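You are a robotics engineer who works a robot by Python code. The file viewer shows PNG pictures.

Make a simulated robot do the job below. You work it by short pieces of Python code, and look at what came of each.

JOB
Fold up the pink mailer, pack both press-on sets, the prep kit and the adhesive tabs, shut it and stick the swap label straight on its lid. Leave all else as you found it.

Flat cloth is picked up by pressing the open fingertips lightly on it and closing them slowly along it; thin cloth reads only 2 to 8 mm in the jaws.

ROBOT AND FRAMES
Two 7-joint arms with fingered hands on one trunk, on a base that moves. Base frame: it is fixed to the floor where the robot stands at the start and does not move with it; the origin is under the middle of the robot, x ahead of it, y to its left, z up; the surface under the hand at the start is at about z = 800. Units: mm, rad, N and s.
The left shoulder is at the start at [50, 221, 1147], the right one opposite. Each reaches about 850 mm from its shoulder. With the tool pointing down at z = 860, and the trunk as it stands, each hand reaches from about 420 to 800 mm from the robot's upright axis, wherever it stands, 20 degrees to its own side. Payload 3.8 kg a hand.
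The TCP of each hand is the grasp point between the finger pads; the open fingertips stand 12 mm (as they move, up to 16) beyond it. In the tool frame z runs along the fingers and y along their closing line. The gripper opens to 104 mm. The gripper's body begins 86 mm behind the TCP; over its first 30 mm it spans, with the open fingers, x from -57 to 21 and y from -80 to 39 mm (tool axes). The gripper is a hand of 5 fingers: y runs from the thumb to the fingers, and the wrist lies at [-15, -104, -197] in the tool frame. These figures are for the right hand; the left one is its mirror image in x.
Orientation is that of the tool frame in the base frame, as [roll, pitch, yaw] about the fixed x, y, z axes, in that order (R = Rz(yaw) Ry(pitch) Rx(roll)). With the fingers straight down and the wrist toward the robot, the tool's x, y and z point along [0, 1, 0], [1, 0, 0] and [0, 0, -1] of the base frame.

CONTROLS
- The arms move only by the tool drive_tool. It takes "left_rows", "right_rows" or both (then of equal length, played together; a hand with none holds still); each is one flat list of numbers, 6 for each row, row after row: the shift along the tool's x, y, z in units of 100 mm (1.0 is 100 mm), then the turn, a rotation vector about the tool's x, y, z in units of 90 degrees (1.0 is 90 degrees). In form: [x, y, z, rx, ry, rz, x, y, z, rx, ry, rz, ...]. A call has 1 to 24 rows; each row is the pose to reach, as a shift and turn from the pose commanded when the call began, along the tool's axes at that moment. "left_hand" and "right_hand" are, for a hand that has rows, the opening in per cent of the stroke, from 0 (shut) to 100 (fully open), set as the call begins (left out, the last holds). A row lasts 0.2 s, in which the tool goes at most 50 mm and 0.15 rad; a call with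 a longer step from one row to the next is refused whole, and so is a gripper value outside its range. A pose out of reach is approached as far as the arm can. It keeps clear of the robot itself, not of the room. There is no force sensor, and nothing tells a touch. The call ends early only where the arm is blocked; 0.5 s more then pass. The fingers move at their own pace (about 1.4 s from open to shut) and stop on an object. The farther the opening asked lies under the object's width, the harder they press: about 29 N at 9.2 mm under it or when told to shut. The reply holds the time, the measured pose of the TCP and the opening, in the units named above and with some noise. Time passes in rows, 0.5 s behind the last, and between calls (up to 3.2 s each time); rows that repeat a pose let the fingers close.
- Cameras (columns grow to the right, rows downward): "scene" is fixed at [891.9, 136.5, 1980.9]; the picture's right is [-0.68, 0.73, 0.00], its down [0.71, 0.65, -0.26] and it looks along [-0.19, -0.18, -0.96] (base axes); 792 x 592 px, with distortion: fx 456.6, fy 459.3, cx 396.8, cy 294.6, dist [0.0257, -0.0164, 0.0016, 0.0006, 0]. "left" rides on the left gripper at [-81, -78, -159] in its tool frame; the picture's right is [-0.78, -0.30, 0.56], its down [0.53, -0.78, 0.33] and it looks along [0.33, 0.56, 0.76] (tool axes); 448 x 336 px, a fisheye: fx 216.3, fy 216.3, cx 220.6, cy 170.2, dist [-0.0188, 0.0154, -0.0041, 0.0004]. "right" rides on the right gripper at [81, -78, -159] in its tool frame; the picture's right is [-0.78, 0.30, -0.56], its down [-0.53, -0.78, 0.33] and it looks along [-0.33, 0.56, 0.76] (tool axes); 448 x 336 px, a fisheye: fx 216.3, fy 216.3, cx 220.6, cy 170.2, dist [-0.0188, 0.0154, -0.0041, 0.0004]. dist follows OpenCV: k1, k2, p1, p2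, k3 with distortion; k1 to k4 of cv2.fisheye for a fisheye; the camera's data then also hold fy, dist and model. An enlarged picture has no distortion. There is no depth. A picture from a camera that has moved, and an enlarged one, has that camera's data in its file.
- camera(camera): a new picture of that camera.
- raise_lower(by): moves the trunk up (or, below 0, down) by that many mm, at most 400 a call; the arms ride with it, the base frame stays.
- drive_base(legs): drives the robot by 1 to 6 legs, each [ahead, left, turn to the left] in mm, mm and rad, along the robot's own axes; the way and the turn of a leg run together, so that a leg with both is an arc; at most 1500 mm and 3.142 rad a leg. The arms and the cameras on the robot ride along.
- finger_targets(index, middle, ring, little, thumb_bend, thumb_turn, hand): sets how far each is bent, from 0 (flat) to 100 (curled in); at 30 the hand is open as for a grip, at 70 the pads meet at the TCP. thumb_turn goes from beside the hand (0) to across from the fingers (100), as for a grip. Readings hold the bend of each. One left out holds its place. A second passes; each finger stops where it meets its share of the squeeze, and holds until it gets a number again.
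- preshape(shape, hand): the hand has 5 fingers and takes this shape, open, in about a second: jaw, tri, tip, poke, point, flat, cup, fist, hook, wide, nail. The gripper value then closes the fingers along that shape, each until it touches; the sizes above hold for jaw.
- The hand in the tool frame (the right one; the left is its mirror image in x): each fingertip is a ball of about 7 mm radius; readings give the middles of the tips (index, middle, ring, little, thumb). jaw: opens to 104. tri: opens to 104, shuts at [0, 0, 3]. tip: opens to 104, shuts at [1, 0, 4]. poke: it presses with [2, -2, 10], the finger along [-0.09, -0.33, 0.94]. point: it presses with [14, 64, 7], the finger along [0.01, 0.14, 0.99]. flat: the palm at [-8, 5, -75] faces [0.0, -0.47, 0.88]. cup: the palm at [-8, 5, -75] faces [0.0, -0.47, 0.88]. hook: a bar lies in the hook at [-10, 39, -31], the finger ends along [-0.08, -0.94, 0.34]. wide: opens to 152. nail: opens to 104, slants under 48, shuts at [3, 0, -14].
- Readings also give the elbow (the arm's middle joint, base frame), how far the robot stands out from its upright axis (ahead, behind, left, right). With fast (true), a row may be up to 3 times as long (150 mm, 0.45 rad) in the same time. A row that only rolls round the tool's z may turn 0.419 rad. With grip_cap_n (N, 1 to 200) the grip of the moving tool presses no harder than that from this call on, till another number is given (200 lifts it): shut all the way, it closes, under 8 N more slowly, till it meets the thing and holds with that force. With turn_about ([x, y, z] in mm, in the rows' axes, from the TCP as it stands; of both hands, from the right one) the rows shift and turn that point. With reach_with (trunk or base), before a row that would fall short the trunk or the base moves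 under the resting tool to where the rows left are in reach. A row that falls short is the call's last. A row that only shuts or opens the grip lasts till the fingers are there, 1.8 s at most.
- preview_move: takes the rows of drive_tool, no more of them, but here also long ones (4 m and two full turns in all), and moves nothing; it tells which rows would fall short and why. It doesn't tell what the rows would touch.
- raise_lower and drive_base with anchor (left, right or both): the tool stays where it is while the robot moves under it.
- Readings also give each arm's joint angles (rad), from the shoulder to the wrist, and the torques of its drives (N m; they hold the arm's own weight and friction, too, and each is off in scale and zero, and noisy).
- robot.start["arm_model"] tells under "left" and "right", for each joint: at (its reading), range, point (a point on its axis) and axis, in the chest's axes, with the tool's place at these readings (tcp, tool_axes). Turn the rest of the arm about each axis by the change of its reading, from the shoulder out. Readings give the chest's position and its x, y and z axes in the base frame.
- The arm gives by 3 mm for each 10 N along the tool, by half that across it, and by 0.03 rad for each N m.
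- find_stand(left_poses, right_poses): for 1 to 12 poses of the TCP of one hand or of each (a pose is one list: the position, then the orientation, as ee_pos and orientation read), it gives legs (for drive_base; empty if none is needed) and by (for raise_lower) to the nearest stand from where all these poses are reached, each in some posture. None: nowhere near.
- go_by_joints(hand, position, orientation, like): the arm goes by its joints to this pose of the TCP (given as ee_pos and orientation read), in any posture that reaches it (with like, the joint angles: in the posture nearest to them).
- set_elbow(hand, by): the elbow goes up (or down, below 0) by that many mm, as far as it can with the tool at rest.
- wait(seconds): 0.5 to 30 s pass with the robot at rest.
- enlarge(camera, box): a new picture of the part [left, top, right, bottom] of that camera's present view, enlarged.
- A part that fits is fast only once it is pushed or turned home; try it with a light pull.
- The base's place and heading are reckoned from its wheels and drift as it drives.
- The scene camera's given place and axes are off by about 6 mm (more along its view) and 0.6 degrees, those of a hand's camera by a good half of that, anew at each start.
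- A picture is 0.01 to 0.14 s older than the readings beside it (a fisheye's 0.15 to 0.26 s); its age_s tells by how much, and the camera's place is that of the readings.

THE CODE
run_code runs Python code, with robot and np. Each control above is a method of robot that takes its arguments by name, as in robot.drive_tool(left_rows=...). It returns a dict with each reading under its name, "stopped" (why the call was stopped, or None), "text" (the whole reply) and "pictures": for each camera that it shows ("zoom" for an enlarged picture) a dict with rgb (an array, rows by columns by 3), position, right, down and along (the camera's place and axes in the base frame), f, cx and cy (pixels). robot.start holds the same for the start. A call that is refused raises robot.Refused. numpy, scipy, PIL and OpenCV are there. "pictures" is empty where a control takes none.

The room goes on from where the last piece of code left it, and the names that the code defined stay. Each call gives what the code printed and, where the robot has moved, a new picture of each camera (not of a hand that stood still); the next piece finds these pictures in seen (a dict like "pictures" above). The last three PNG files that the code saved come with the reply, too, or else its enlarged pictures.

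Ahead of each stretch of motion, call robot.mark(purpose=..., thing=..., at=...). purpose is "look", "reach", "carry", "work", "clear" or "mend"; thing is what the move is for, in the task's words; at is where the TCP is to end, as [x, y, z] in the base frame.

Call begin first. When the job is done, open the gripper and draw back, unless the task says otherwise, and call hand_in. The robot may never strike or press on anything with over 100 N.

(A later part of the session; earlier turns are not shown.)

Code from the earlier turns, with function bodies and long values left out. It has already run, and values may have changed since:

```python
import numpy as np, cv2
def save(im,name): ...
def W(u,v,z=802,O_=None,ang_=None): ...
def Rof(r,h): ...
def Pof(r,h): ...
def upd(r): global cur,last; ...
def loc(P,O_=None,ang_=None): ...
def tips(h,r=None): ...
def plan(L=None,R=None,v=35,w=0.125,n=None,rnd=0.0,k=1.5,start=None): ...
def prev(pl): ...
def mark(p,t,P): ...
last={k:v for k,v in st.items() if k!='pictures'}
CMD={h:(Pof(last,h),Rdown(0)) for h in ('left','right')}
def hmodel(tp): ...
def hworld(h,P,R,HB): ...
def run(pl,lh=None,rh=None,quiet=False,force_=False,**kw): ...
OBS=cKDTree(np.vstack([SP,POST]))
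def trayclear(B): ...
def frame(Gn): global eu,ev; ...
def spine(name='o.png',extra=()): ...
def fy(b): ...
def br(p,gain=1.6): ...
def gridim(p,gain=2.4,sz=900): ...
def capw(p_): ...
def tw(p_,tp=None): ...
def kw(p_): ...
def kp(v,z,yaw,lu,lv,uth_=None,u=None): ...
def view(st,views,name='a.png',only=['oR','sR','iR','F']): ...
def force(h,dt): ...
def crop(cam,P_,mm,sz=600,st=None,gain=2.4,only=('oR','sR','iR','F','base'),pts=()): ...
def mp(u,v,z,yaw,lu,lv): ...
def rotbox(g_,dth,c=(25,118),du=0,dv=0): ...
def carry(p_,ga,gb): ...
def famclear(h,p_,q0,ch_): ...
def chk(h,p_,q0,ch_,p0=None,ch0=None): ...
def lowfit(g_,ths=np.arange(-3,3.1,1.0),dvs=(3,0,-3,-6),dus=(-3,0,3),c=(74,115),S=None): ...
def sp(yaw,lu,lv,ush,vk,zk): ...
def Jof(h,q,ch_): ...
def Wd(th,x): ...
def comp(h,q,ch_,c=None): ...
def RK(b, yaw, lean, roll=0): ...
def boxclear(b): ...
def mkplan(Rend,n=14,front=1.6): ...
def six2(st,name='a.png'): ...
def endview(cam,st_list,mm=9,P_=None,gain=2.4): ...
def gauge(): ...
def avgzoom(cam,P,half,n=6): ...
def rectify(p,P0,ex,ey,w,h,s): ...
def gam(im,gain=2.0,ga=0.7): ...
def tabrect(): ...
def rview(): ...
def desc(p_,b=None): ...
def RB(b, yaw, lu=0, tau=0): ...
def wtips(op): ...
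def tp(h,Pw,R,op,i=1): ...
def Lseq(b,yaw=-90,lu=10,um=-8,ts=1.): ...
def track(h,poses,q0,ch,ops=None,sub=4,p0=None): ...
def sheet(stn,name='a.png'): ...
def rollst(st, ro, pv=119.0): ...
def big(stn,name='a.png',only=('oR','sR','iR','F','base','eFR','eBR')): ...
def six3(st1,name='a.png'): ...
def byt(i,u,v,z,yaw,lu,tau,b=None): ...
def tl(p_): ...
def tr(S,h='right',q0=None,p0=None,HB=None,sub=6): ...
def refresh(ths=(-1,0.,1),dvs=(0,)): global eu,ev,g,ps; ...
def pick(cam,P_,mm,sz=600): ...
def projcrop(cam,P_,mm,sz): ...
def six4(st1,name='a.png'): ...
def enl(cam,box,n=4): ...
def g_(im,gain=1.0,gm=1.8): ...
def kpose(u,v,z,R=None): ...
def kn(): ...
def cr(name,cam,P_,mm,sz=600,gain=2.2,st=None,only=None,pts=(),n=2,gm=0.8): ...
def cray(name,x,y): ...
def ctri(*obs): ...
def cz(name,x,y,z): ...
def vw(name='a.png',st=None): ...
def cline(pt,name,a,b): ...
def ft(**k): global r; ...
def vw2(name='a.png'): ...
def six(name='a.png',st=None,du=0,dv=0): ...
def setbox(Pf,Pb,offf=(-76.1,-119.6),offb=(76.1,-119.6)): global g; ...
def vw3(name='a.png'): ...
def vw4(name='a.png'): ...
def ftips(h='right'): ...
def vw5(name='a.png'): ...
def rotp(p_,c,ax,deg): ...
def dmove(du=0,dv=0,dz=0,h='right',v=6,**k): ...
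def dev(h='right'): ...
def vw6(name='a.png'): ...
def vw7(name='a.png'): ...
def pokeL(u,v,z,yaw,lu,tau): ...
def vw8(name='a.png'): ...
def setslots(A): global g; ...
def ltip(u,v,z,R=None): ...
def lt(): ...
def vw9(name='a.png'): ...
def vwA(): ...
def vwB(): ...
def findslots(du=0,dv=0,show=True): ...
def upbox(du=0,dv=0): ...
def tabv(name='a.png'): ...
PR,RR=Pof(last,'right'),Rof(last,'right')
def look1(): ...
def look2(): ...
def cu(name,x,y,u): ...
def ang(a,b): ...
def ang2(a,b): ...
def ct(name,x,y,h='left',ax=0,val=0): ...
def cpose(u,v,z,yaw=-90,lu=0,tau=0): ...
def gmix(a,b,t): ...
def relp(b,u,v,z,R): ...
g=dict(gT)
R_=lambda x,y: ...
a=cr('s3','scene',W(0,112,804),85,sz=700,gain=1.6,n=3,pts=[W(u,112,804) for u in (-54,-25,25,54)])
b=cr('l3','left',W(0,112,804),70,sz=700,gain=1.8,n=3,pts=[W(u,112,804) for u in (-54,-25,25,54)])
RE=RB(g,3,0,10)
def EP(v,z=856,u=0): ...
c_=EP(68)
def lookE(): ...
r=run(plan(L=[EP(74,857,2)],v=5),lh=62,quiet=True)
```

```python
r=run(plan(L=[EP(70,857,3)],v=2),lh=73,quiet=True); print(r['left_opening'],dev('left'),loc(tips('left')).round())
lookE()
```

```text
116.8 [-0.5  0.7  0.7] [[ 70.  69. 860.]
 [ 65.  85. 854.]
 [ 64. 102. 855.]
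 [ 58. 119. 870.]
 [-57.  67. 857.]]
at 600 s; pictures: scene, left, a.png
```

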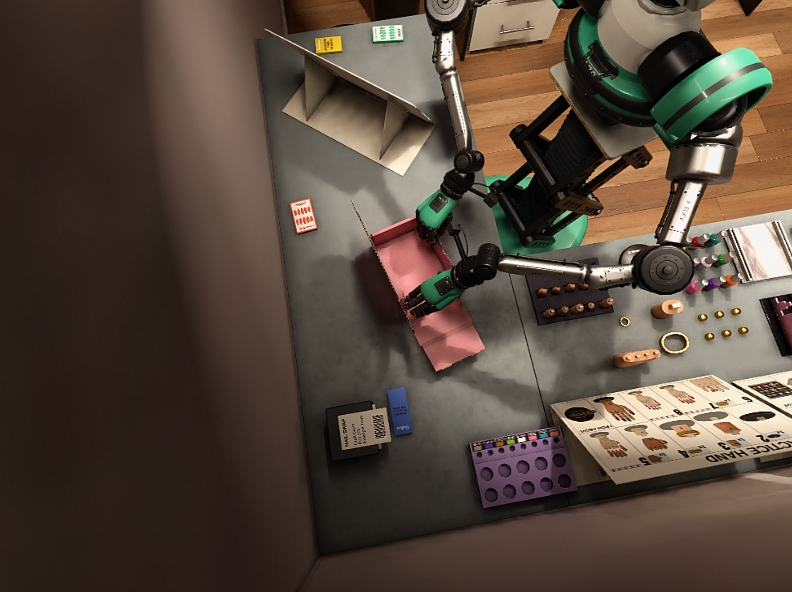

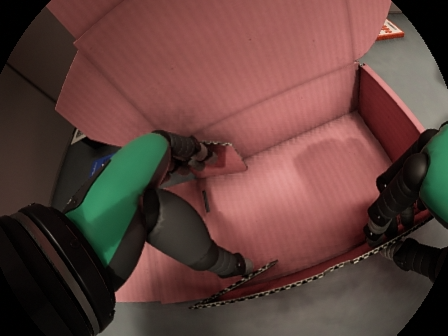

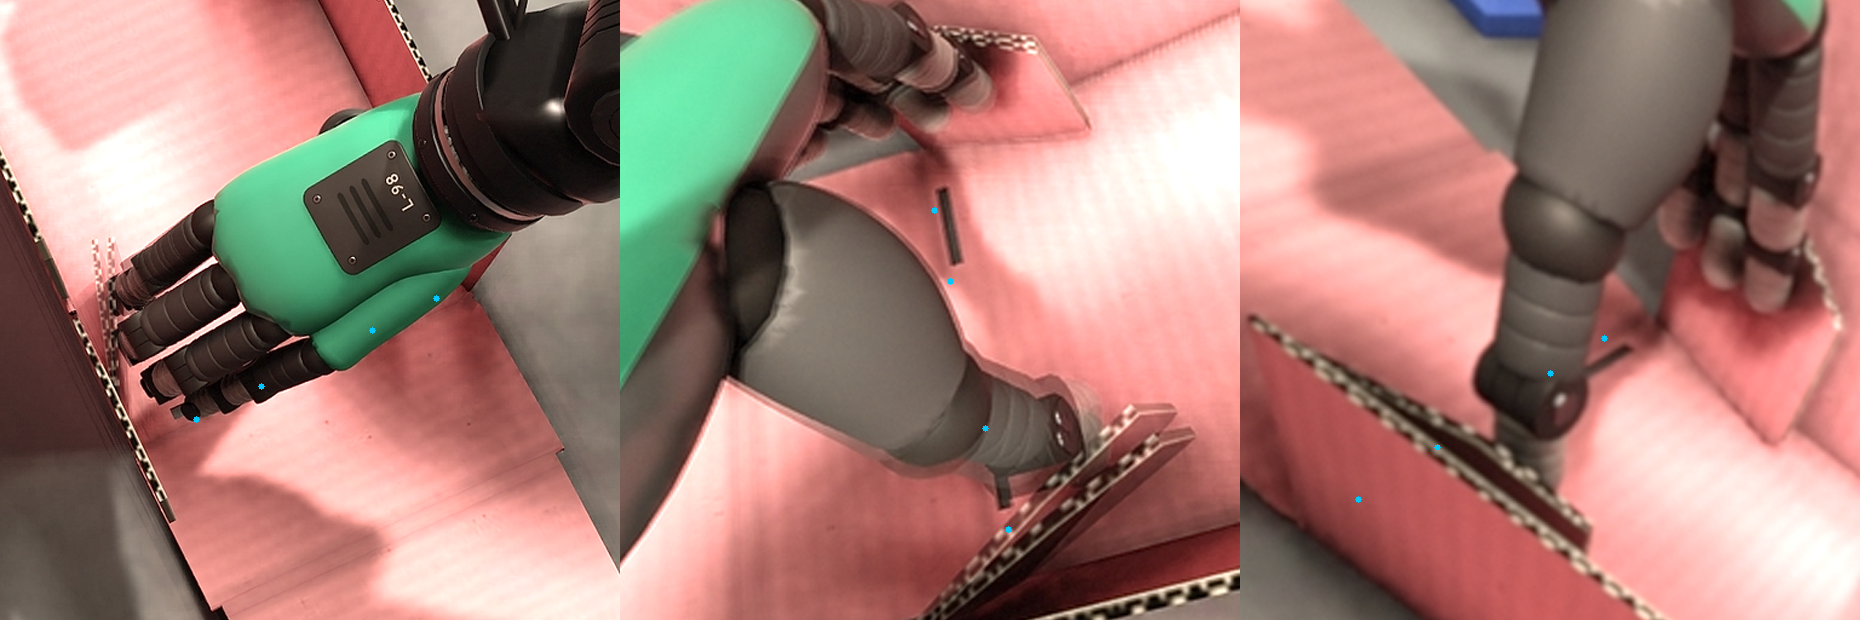

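```python
mark('clear','left ears of the mailer',EP(170,915)[0])
r=run(plan(L=[EP(82,857,2),EP(110,857,1),EP(150,860,0),EP(175,900,-10)],v=12),lh=35,quiet=True); print(r['left_opening'],dev('left'))
r=upd(robot.preshape(shape='flat',hand='left'))
r=upd(robot.wait(seconds=0.5)); print(r['left_fingertips'],r['left_bend'])
print(upbox(),g['x'],g['y'],g['th'])
g.update(eFL=88,eBL=88)
k=dict(st=g,only=('eFL','eBL','oL','iL','F','B','base'))
a=cr('s3','scene',W(0,100,830),180,sz=620,gain=1.8,n=3,**k)
b=cr('l3','left',W(0,130,830),90,sz=620,gain=2.2,n=3,**k)
c=cr('r3','right',W(0,170,830),110,sz=620,gain=1.3,n=3,**k)
save(np.hstack([a,b,c]),'a.png')
```

```text
52.7 [-0.6  0.9  1. ]
[[-11.9, 96.1, -25.0], [10.2, 104.9, -18.2], [33.5, 98.3, -23.5], [55.9, 75.1, -35.7], [-41.3, 57.3, -47.7]] [0.0, 0.0, 0.0, 1.0, 32.0, 0.0]
slots found 0
False 582.1468027301321 -78.82060694841444 -20.12260218961189
at 604 s; pictures: scene, left, s.png, a.png
```

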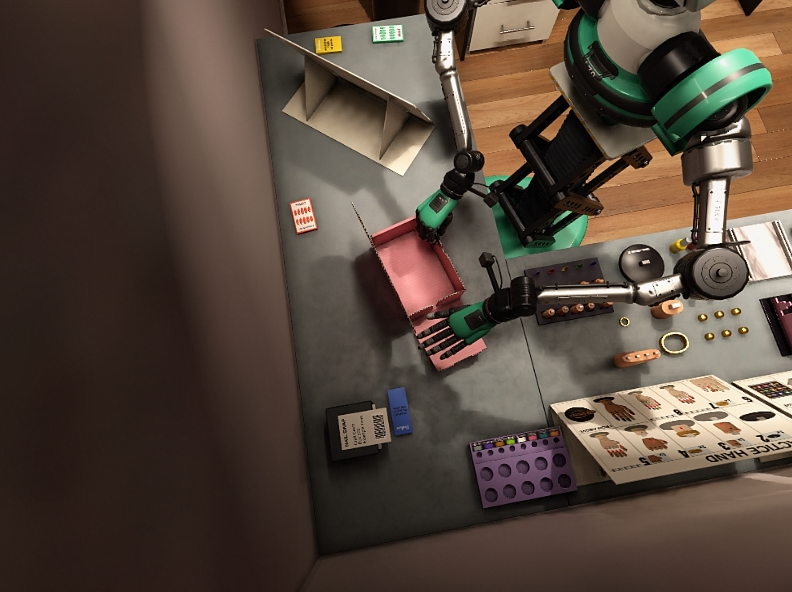

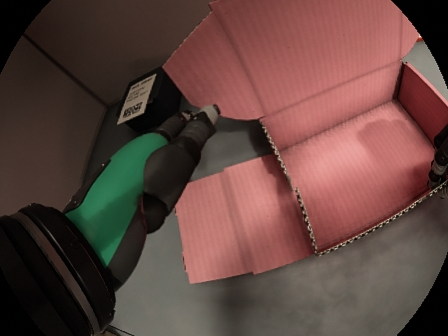

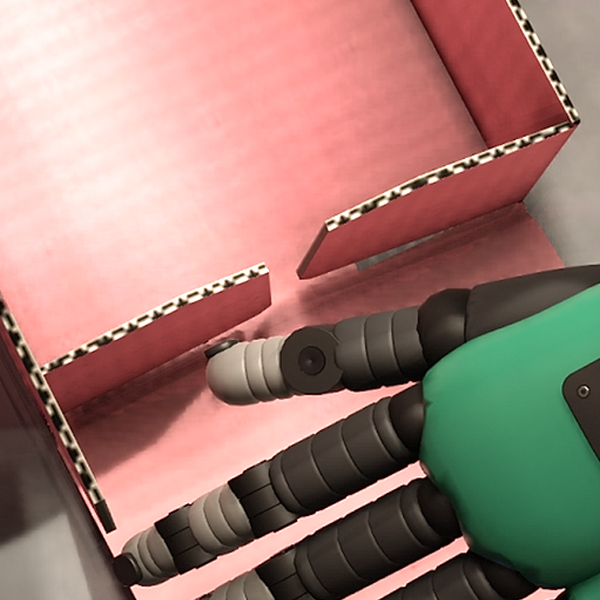

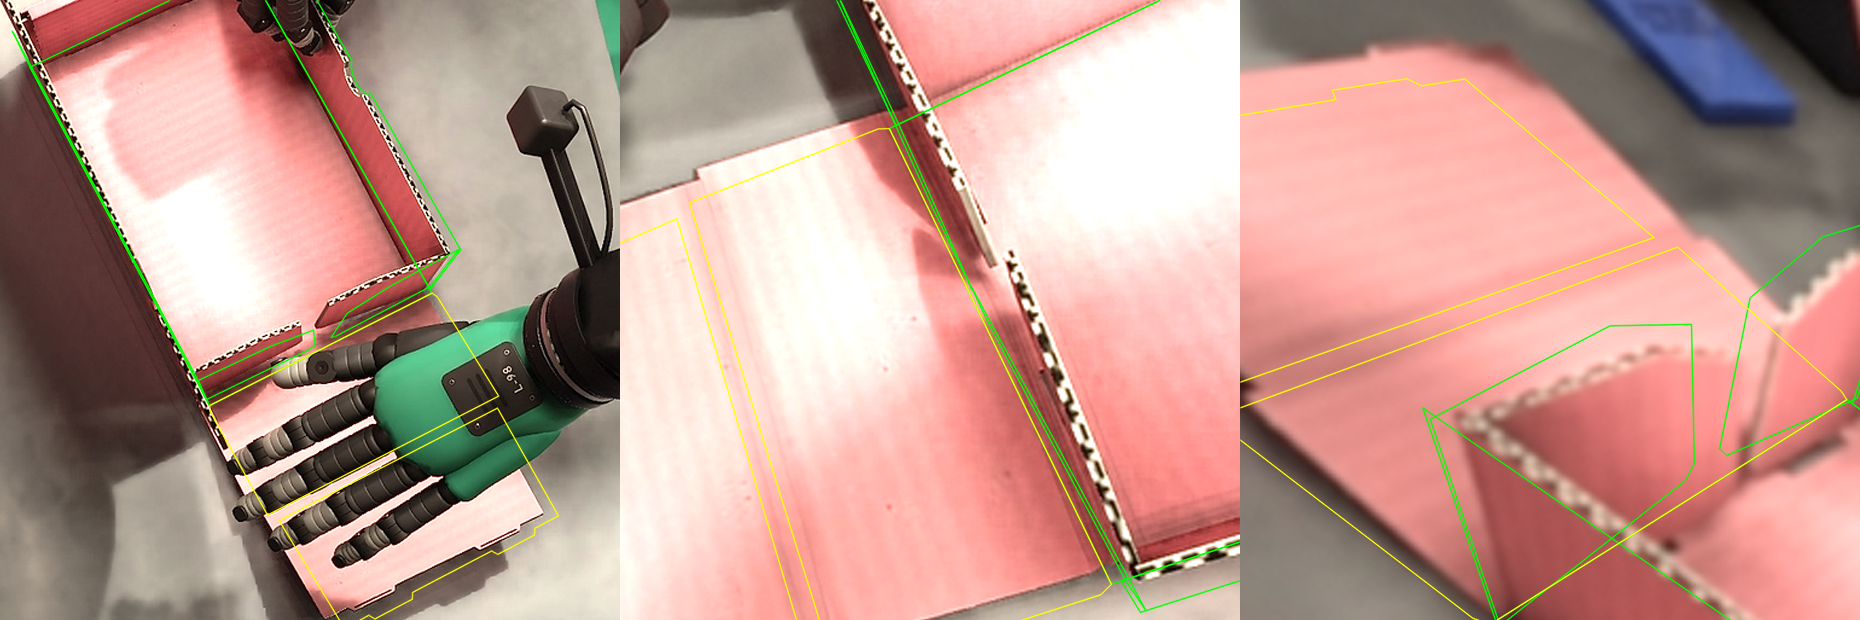

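```python
FL=np.array(last['left_fingertips'],float)
def fl(u,v,z,yaw,lu=0,tau=0,i=1):
    R=RB(g,yaw,lu,tau); return (W(u,v,z)-R@FL[i],R)
S=[fl(-30,240,900,-15),fl(-85,268,860,-35),fl(-92,270,832,-35)]
print(tr(S+[fl(-88,268,811,-35),fl(-50,243,812,-38),fl(-45,215,895,-48),fl(-25,160,858,-60),fl(-20,127,862,-65)],'left'))
for p_ in (S[-1],fl(-88,268,811,-35)):
    H=hworld('left',*p_,hmodel(FL*[-1,1,1])); print('tray',trayclear(H).round(),'obs',(OBS.query(H[:,:3])[0]-H[:,3]).min().round())
mark('reach','left side wall of the mailer',S[-1][0])
PR,RR=CMD['right']
r=run(plan(L=S,R=[(PR-[0,0,1.5],RR),(PR-[0,0,3],RR),(PR-[0,0,4],RR)],v=30),quiet=True); print(dev('left'),dev('right'))
k=dict(pts=[W(-71.5,270,803+152*np.sin(np.radians(8))),W(-74.5,118.5,803),W(-82.8,116,875.5)]+list(tips('left')[:3]))
a=cr('s3','scene',W(0,190,820),130,sz=900,gain=1.8,n=3,**k)
b=cr('r3','right',W(-40,220,825),90,sz=900,gain=1.5,n=3,**k)
save(np.hstack([a,b]),'a.png')
```

```text
(['e0 m0.61 c203', 'e0 m0.62 c134', 'e0 m0.52 c122', 'e0 m0.47 c113', 'e0 m0.60 c115', 'e0 m0.72 c146', 'e0 m0.70 c144', 'e0 m0.74 c167'], array([ 1.09,  1.12, -1.43,  1.27,  2.13, -0.89, -1.32]), array([ 319.,  383., 1170.]))
Traceback (most recent call last):
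  File "code563", line 7, in <module>
    H=hworld('left',*p_,hmodel(FL*[-1,1,1])); print('tray',trayclear(H).round(),'obs',(OBS.query(H[:,:3])[0]-H[:,3]).min().round())
                        ~~~~~~^^^^^^^^^^^^^
ValueError: The truth value of an array with more than one element is ambiguous. Use a.any() or a.all()
at 604 s; pictures: none, as the robot has not moved
```

```python
import dis
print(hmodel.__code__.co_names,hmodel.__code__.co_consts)
FLT=FL.copy()
dis.dis(hmodel)
```

```text
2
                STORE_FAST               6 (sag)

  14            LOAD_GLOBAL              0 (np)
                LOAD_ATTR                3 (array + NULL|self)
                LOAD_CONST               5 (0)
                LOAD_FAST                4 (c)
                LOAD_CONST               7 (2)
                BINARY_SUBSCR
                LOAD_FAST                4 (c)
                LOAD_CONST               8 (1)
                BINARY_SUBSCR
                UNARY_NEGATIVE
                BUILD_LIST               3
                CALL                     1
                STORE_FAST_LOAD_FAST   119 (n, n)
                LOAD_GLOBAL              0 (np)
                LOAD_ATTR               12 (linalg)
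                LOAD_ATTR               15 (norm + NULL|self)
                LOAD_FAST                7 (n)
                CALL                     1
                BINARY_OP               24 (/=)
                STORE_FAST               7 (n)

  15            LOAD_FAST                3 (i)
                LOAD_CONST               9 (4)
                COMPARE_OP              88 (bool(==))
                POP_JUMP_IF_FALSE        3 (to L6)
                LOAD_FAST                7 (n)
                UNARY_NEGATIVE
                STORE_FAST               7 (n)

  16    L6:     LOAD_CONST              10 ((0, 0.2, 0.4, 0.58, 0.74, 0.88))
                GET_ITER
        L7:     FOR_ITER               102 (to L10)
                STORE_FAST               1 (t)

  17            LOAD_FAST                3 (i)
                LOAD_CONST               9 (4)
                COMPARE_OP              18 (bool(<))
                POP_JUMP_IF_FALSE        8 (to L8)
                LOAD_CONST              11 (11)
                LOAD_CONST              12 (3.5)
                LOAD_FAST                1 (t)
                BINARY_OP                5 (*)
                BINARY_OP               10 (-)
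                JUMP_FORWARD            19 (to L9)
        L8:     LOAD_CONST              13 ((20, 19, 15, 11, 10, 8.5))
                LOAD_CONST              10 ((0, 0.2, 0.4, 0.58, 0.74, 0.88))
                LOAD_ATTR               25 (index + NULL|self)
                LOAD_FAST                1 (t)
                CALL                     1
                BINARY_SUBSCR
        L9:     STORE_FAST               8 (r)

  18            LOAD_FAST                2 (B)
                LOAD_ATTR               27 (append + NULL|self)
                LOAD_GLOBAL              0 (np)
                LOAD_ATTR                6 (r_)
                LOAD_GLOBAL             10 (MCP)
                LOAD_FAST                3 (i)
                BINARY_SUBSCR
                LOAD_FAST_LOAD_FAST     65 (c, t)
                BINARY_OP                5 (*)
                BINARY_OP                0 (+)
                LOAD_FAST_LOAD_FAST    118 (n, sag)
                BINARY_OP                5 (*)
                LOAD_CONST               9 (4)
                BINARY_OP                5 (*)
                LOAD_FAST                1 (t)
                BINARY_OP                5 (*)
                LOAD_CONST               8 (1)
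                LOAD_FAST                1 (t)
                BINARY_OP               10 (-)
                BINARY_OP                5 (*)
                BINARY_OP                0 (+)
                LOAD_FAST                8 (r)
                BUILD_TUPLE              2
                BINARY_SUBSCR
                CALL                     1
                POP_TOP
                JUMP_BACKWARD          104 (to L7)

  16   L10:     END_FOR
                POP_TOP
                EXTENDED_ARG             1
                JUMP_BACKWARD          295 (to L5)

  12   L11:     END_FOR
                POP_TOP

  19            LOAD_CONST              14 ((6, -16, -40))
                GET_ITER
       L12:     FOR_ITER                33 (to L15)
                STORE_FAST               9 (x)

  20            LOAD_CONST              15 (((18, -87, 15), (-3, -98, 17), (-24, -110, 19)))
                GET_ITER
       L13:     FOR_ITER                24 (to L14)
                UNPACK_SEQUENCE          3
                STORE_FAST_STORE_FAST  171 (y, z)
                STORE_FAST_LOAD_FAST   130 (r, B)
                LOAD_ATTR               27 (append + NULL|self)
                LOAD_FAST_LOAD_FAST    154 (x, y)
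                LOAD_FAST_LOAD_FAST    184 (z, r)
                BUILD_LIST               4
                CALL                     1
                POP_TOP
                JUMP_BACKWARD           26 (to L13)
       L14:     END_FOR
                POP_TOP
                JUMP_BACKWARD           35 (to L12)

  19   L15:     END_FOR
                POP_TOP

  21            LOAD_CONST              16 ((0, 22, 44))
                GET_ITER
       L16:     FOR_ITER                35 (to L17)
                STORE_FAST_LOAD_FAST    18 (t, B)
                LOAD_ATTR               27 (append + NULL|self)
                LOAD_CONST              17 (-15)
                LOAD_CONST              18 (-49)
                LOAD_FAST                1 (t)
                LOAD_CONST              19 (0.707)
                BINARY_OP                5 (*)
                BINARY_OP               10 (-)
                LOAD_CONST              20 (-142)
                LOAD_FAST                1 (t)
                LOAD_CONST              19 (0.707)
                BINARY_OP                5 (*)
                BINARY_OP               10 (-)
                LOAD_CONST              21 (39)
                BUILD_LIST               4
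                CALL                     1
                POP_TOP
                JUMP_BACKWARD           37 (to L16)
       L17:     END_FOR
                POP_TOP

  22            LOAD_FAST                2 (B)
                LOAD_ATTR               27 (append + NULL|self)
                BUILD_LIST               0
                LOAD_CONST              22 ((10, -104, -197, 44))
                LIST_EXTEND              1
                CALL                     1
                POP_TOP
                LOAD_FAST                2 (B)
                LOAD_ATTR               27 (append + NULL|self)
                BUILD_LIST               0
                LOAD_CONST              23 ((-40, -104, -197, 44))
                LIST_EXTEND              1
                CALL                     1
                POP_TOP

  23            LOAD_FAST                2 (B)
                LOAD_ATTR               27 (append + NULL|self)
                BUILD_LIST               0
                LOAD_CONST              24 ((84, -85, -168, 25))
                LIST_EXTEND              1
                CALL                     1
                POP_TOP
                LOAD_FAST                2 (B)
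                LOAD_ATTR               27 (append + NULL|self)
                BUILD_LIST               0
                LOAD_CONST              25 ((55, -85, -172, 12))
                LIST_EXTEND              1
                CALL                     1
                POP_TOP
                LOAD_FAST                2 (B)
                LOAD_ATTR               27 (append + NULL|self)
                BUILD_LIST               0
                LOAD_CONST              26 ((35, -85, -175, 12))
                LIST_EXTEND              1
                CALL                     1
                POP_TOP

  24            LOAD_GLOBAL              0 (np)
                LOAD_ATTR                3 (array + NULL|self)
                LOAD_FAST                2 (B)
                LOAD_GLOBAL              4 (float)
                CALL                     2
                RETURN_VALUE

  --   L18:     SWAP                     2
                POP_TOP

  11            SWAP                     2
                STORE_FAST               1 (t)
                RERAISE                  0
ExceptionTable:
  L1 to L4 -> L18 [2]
at 604 s; pictures: none, as the robot has not moved
```

```python
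FL=[82,90,86,70,108]
def fl(u,v,z,yaw,lu=0,tau=0,i=1):
    R=RB(g,yaw,lu,tau); return (W(u,v,z)-R@FLT[i],R)
for p_ in (S[-1],fl(-88,268,811,-35)):
    H=hworld('left',*p_,hmodel(FLT*[-1,1,1])); print('tray',trayclear(H).round(),'obs',(OBS.query(H[:,:3])[0]-H[:,3]).min().round()); assert trayclear(H)>12
mark('reach','left side wall of the mailer',S[-1][0])
PR,RR=CMD['right']
r=run(plan(L=S,R=[(PR-[0,0,1.5],RR),(PR-[0,0,3],RR),(PR-[0,0,4],RR)],v=30),quiet=True); print(dev('left'),dev('right'))
k=dict(pts=[W(-71.5,270,803+152*np.sin(np.radians(8))),W(-74.5,118.5,803),W(-82.8,116,875.5)]+list(tips('left')[:3]))
a=cr('s3','scene',W(0,190,820),130,sz=900,gain=1.8,n=3,**k)
b=cr('r3','right',W(-40,220,825),90,sz=900,gain=1.5,n=3,**k)
save(np.hstack([a,b]),'a.png')
```

```text
tray 51.0 obs 120.0
tray 47.0 obs 111.0
[-0.8  0.4  0.5] [ 0.7 -1.7  2.6]
at 607 s; pictures: scene, left, a.png
```

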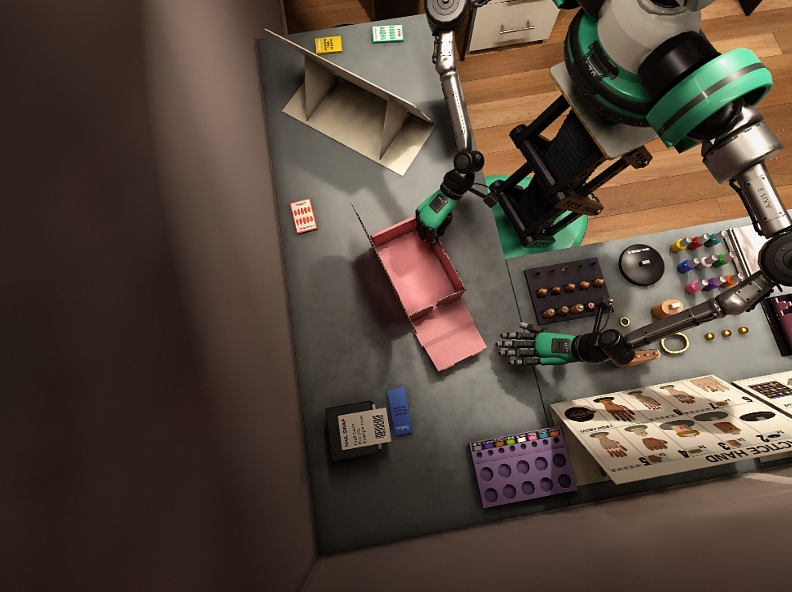

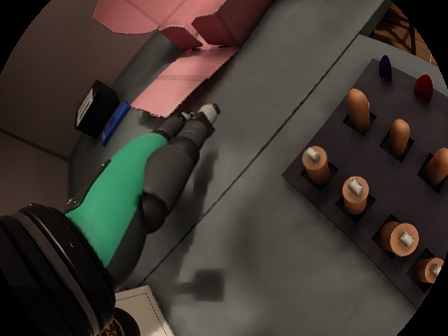

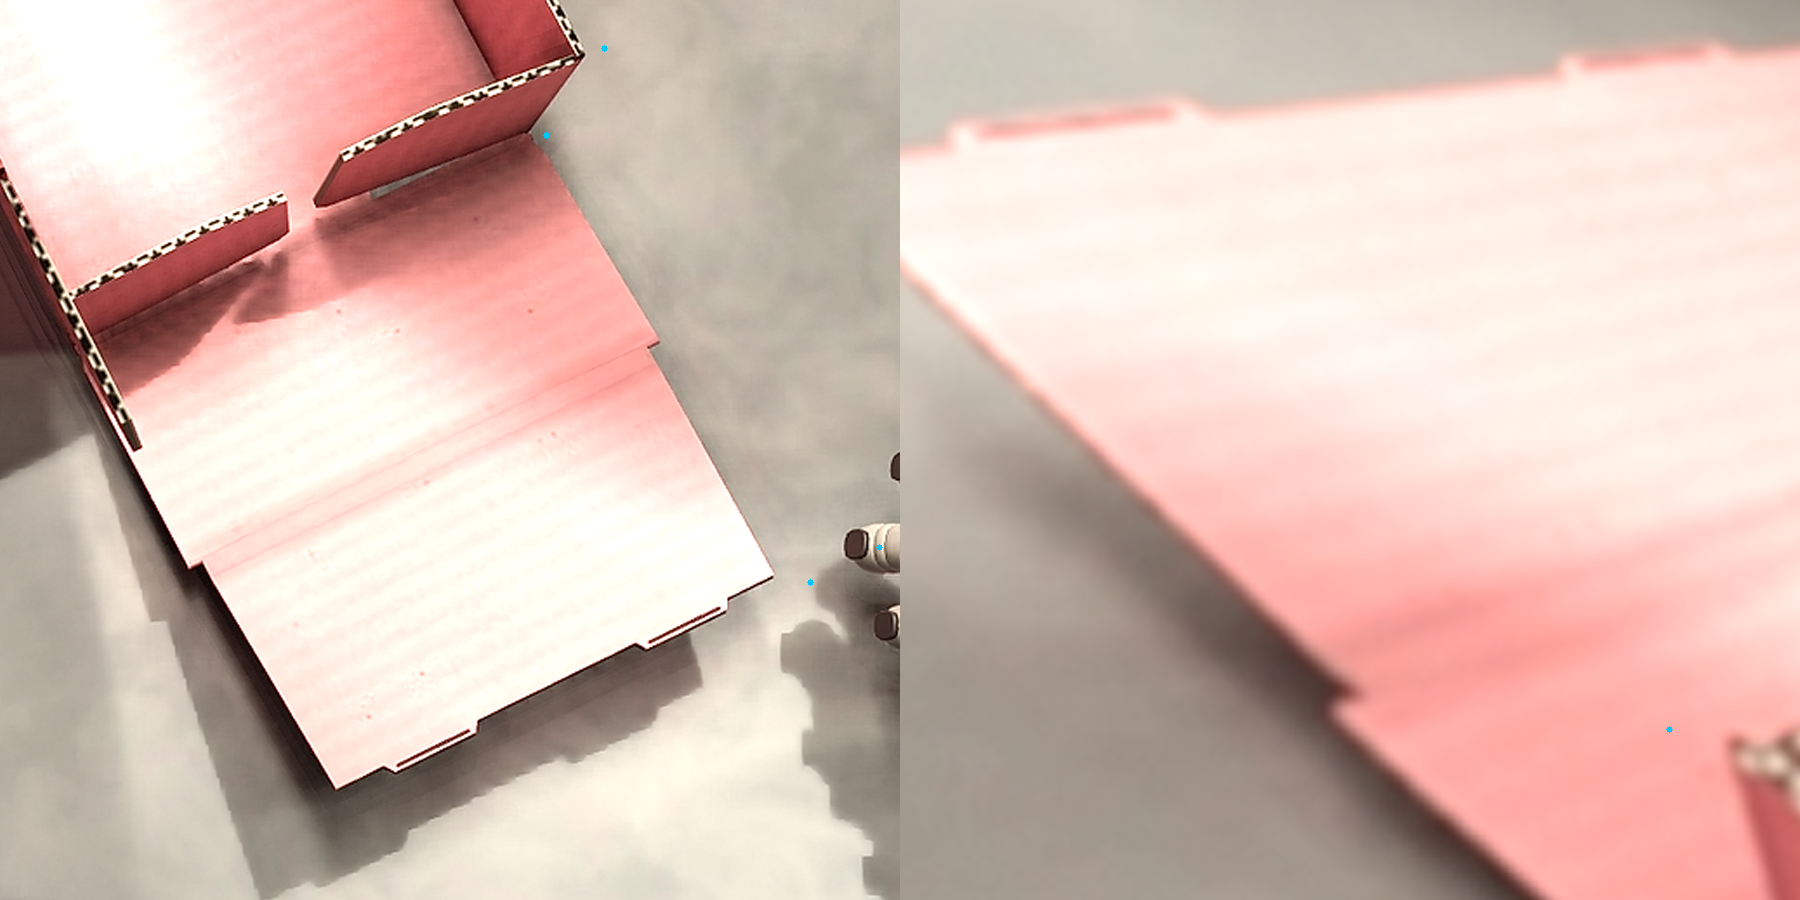

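```python
X1,e=ctri(('s3',659,344),('r3',1333-900,712)); print('outer corner',loc(X1).round(1),e)
b=cr('l3','left',W(-60,260,825),45,sz=800,gain=2.2,n=3,pts=[cz('s3',773,576,z) for z in (815,825,835,845)]+[cz('s3',659,344,z) for z in (810,820)])
save(b,'a.png')
```

```text
outer corner [-69.3 190.2 817.1] [0.2, 0.2]
at 607 s; pictures: a.png
```

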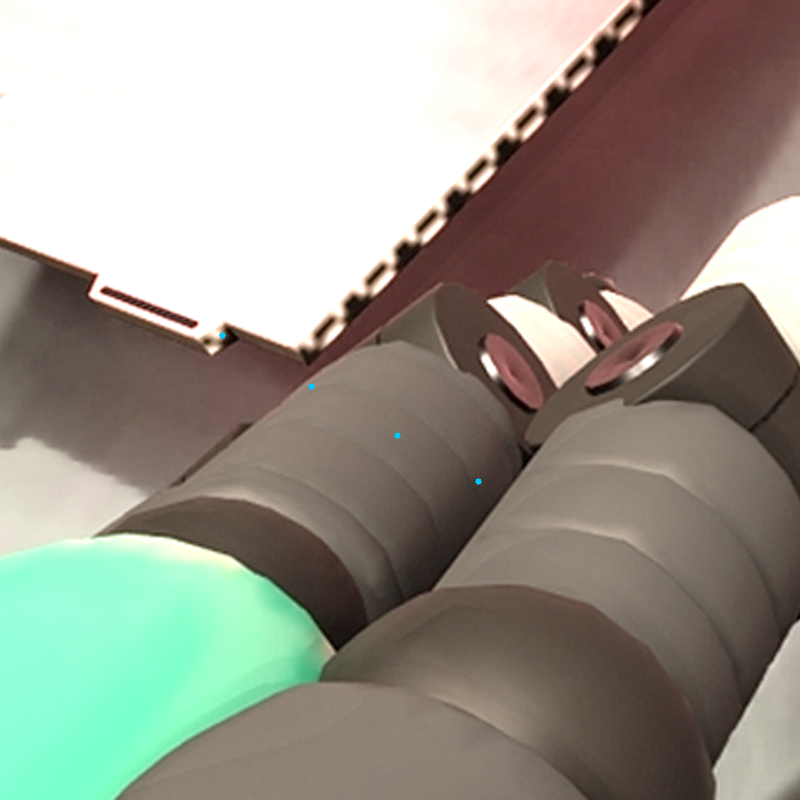

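```python
from scipy.optimize import least_squares
def fitg(obs):
    global g
    A=np.array([o[0] for o in obs],float); B_=np.array([o[1][:2] for o in obs],float)
    ca,cb=A.mean(0),B_.mean(0); H=(A-ca).T@(B_-cb); th=np.arctan2(H[0,1]-H[1,0],H[0,0]+H[1,1]); Rm=np.array([[np.cos(th),-np.sin(th)],[np.sin(th),np.cos(th)]])
    c=cb-Rm@ca; print('dth %.2f'%(np.degrees(th)-g['th']),'moved',loc(np.r_[c,0]).round(1)[:2],'res',np.linalg.norm(A@Rm.T+c-B_,axis=1).round(1))
    g=dict(g,x=c[0],y=c[1],th=np.degrees(th)); frame(g)
co=np.cos(np.radians(12))
fitg([((-74.5,118.5),cz('s3',533,133,804)),((-74.5,118.5+73*co),cz('s3',659,344,819)),((74.5,118.5+73*co),cz('s3',188,570,819)),((-71.5,118.5+151.5*co),cz('s3',773,576,836)),((71.5,118.5+151.5*co),cz('s3',335,790,836))])
S=[fl(-84,262,816,-35),fl(-45,238,816,-38),fl(-40,232,850,-42),fl(-35,205,872,-50),fl(-28,170,862,-58)]
print(tr(S,'left'))
mark('work','left side wall of the mailer',fl(-20,130,862,-65)[0])
r=run(plan(L=S,v=16),quiet=True); print(dev('left'),dev('right'))
def lookL(zc=870):
    a=cr('s3','scene',W(0,130,zc),130,sz=620,gain=1.7,n=2)
    b=cr('l3','left',W(-40,150,zc),80,sz=620,gain=2.2,n=2)
    c=cr('r3','right',W(-10,130,zc),95,sz=620,gain=1.5,n=2)
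    save(np.hstack([a,b,c]),'a.png')
lookL()
```

```text
dth -1.54 moved [ 1.5 -3.2] res [1.4 1.8 2.3 3.1 3. ]
(['e0 m0.53 c114', 'e0 m0.64 c115', 'e0 m0.68 c123', 'e0 m0.71 c132', 'e0 m0.72 c139'], array([ 1.03,  1.19, -1.38,  1.28,  2.15, -0.87, -1.31]), array([ 305.,  400., 1174.]))
[-1.  -0.   0.2] [ 0.4 -0.1  1.6]
at 610 s; pictures: scene, left, a.png
```

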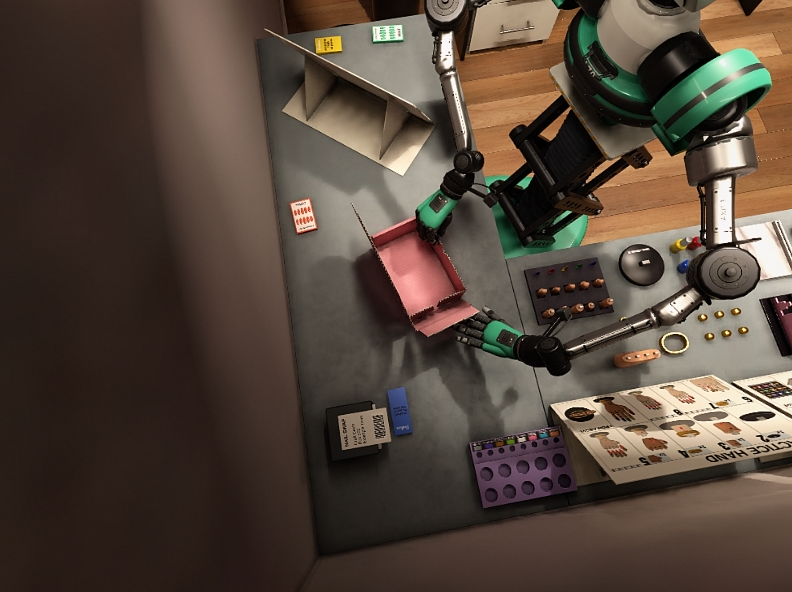

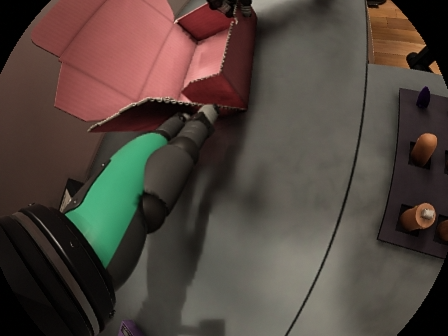

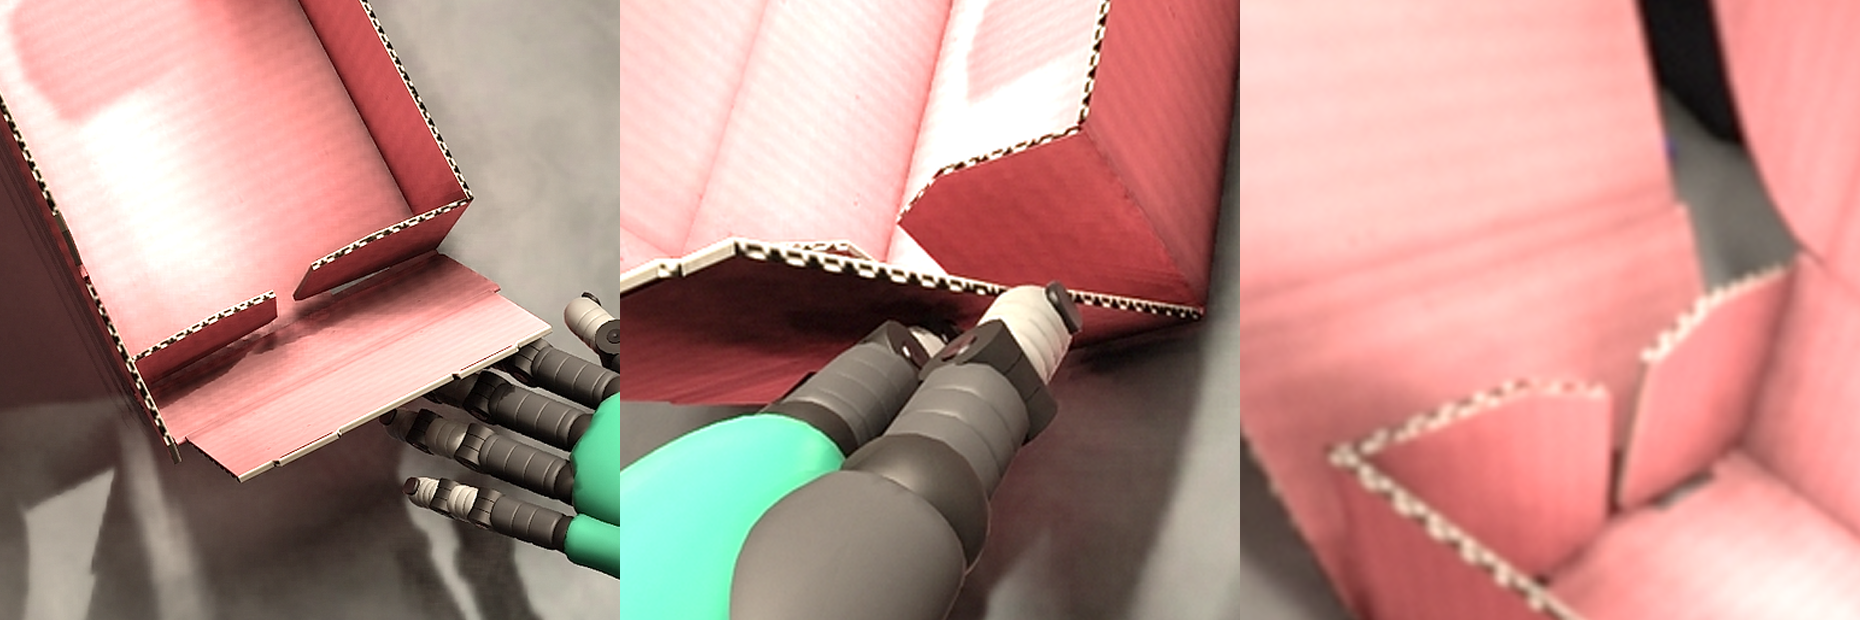

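```python
S=[fl(-15,150,864,-68),fl(-5,133,864,-78)]
print(tr(S,'left'))
r=run(plan(L=S,v=12),quiet=True); print(dev('left'),dev('right'))
r=upd(robot.preshape(shape='wide',hand='left')); print(loc(tips('left')).round())
lookL(880)
KEY2=[(128,866,110,15),(113,905,60,33),(90,889,30,28),(86,860,27,8),(104,845,9,0)]
LS=[(tp('left',W(0,v,z),RB(g,-86,10,t),op),op) for v,z,op,t in KEY2]
print(tr([x[0] for x in LS],'left'))
for p_,op in LS:
    T=p_[0]+(wtips(op)*[-1,1,1])@p_[1].T; print(op,loc(T).round()[[0,1,2,3,4]].tolist())
```

```text
(['e0 m0.70 c148', 'e0 m0.70 c167'], array([ 1.17,  0.81, -1.38,  0.73,  2.15, -1.25, -1.69]), array([ 361.,  304., 1152.]))
[-0.5 -0.6  0.7] [ 0.6 -0.   1.3]
[[-27. 151. 861.]
 [ -9. 155. 857.]
 [  8. 155. 864.]
 [ 25. 168. 884.]
 [-66. 302. 853.]]
(['e0 m0.32 c161', 'e18 m0.30 c167', 'e0 m0.49 c201', 'e0 m0.77 c256', 'e0 m0.83 c271'], array([ 0.88,  0.7 , -0.87,  1.06,  1.66, -1.18, -1.54]), array([ 341.,  289., 1099.]))
110 [[-17.0, 128.0, 864.0], [-0.0, 128.0, 866.0], [16.0, 130.0, 872.0], [28.0, 139.0, 892.0], [-14.0, 247.0, 833.0]]
60 [[-17.0, 112.0, 903.0], [0.0, 113.0, 905.0], [16.0, 116.0, 911.0], [28.0, 126.0, 926.0], [-9.0, 175.0, 864.0]]
30 [[-17.0, 89.0, 887.0], [-0.0, 90.0, 889.0], [15.0, 92.0, 895.0], [28.0, 99.0, 910.0], [-10.0, 130.0, 867.0]]
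27 [[-17.0, 85.0, 857.0], [0.0, 86.0, 860.0], [15.0, 87.0, 867.0], [28.0, 89.0, 883.0], [-13.0, 127.0, 853.0]]
9 [[-17.0, 103.0, 842.0], [0.0, 104.0, 845.0], [15.0, 104.0, 852.0], [28.0, 104.0, 867.0], [-13.0, 129.0, 844.0]]
at 614 s; pictures: scene, left, a.png
```

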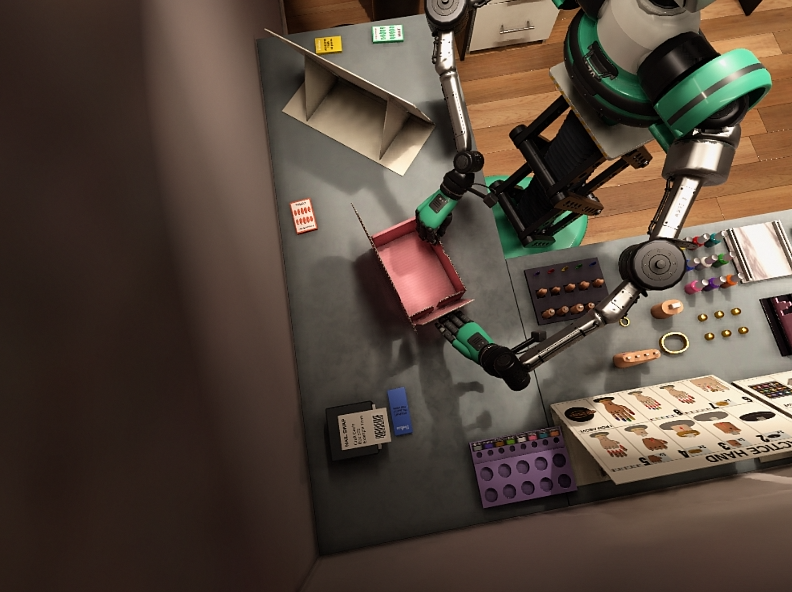

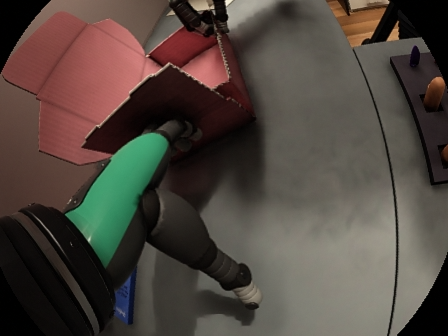

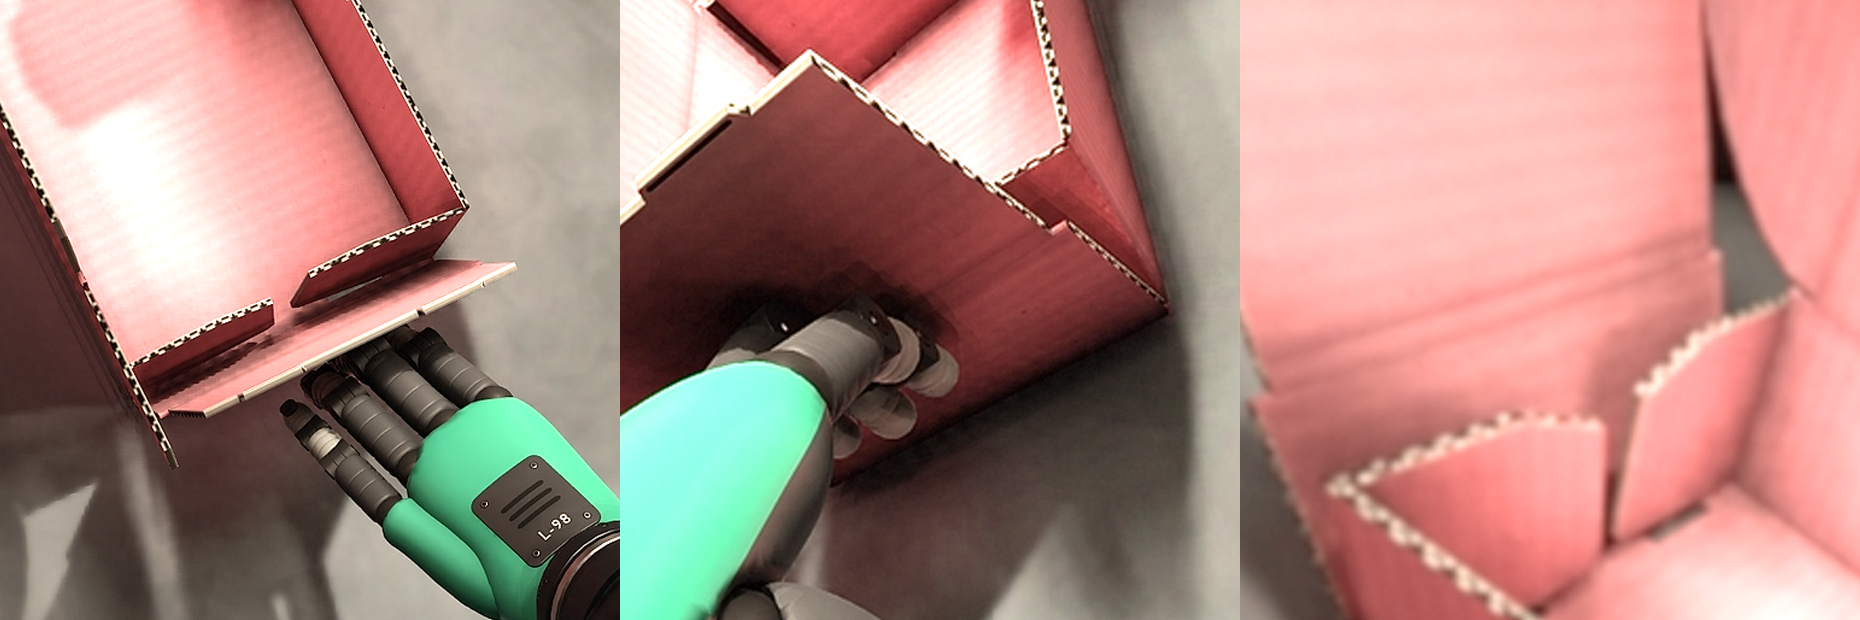

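```python
fitg([((-82.8,116),cz('s3',466,207,875.5)),((82.8,116),cz('s3',131,368,875.5))])
def rollkeys(K): return [(tp('left',W(um,v,z),RB(g,yw,lu,t),op),op) for v,z,op,t,yw,lu,um in K]
KEY2=[(132,872,115,8,-80,8,0),(108,905,78,19,-80,16,4),(72,891,48,21,-84,15,8),(76,857,38,8,-88,11,10),(90,843,24,2,-90,9,10),(104,839,9,0,-90,8,10)]
LS=rollkeys(KEY2)
print(tr([x[0] for x in LS],'left'))
for p_,op in LS:
    T=p_[0]+(wtips(op)*[-1,1,1])@p_[1].T; print(op,loc(T).round()[[0,1,2,3,4]].tolist())
prev(plan(L=[x[0] for x in LS],v=25))
```

```text
dth 0.50 moved [-0.5  2.5] res [3.5 3.5]
(['e0 m0.62 c174', 'e0 m0.46 c182', 'e0 m0.48 c221', 'e0 m0.68 c259', 'e0 m0.77 c273', 'e0 m0.79 c275'], array([ 1.17,  0.69, -1.4 ,  0.87,  2.07, -1.11, -1.71]), array([ 370.,  270., 1144.]))
115 [[-17.0, 130.0, 871.0], [0.0, 132.0, 872.0], [16.0, 136.0, 877.0], [28.0, 144.0, 897.0], [-31.0, 256.0, 852.0]]
78 [[-12.0, 106.0, 901.0], [4.0, 108.0, 905.0], [19.0, 112.0, 912.0], [29.0, 121.0, 931.0], [-14.0, 193.0, 871.0]]
48 [[-9.0, 71.0, 887.0], [8.0, 72.0, 891.0], [23.0, 74.0, 898.0], [34.0, 81.0, 916.0], [-4.0, 129.0, 867.0]]
38 [[-7.0, 76.0, 854.0], [10.0, 76.0, 857.0], [25.0, 76.0, 864.0], [37.0, 79.0, 881.0], [-1.0, 128.0, 849.0]]
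24 [[-7.0, 90.0, 840.0], [10.0, 90.0, 843.0], [25.0, 89.0, 849.0], [38.0, 89.0, 865.0], [-1.0, 130.0, 841.0]]
9 [[-7.0, 104.0, 837.0], [10.0, 104.0, 839.0], [25.0, 103.0, 845.0], [38.0, 101.0, 860.0], [-1.0, 129.0, 839.0]]
PREVIEW every row is in reach
left fingertips at the last pose, as now bent (base frame): [[586.0, -45.0, 855.0], [602.0, -51.0, 857.0], [617.0, -58.0, 862.0], [633.0, -58.0, 886.0], [652.0, 108.0, 856.0]]
at 614 s; pictures: scene
```

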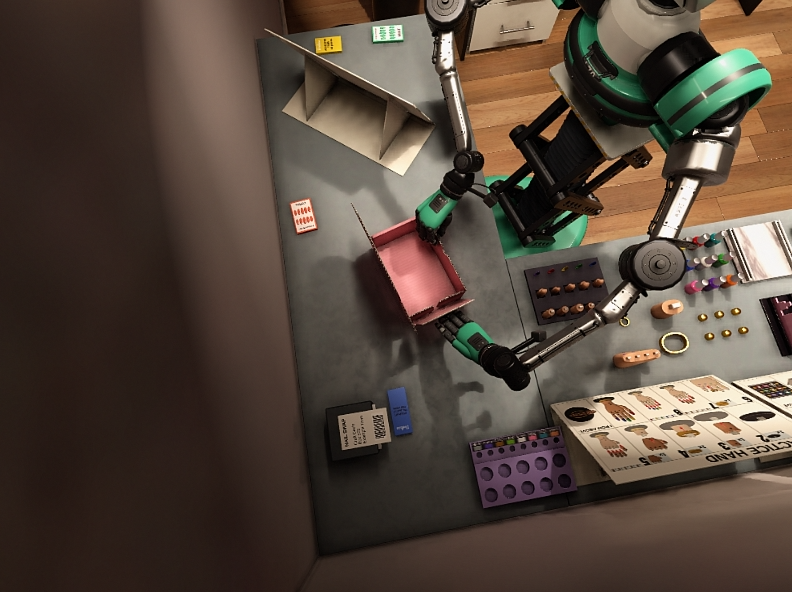

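```python
mark('work','left side wall of the mailer, rolled over the ears',LS[2][0][0])
r=run(plan(L=[LS[0][0]],v=16),lh=115/1.52,quiet=True,grip_cap_n=20)
r=run(plan(L=[LS[1][0]],v=14),lh=78/1.52,quiet=True); print(r['left_opening'],dev('left'),dev('right'),loc(tips('left')).round()[[0,1,4]].tolist())
lookL(885)
```

```text
77.0 [0.8 4.  1.2] [ 0.8 -0.1  1.4] [[-11.0, 113.0, 901.0], [5.0, 111.0, 906.0], [-14.0, 197.0, 871.0]]
at 618 s; pictures: scene, left, a.png
```

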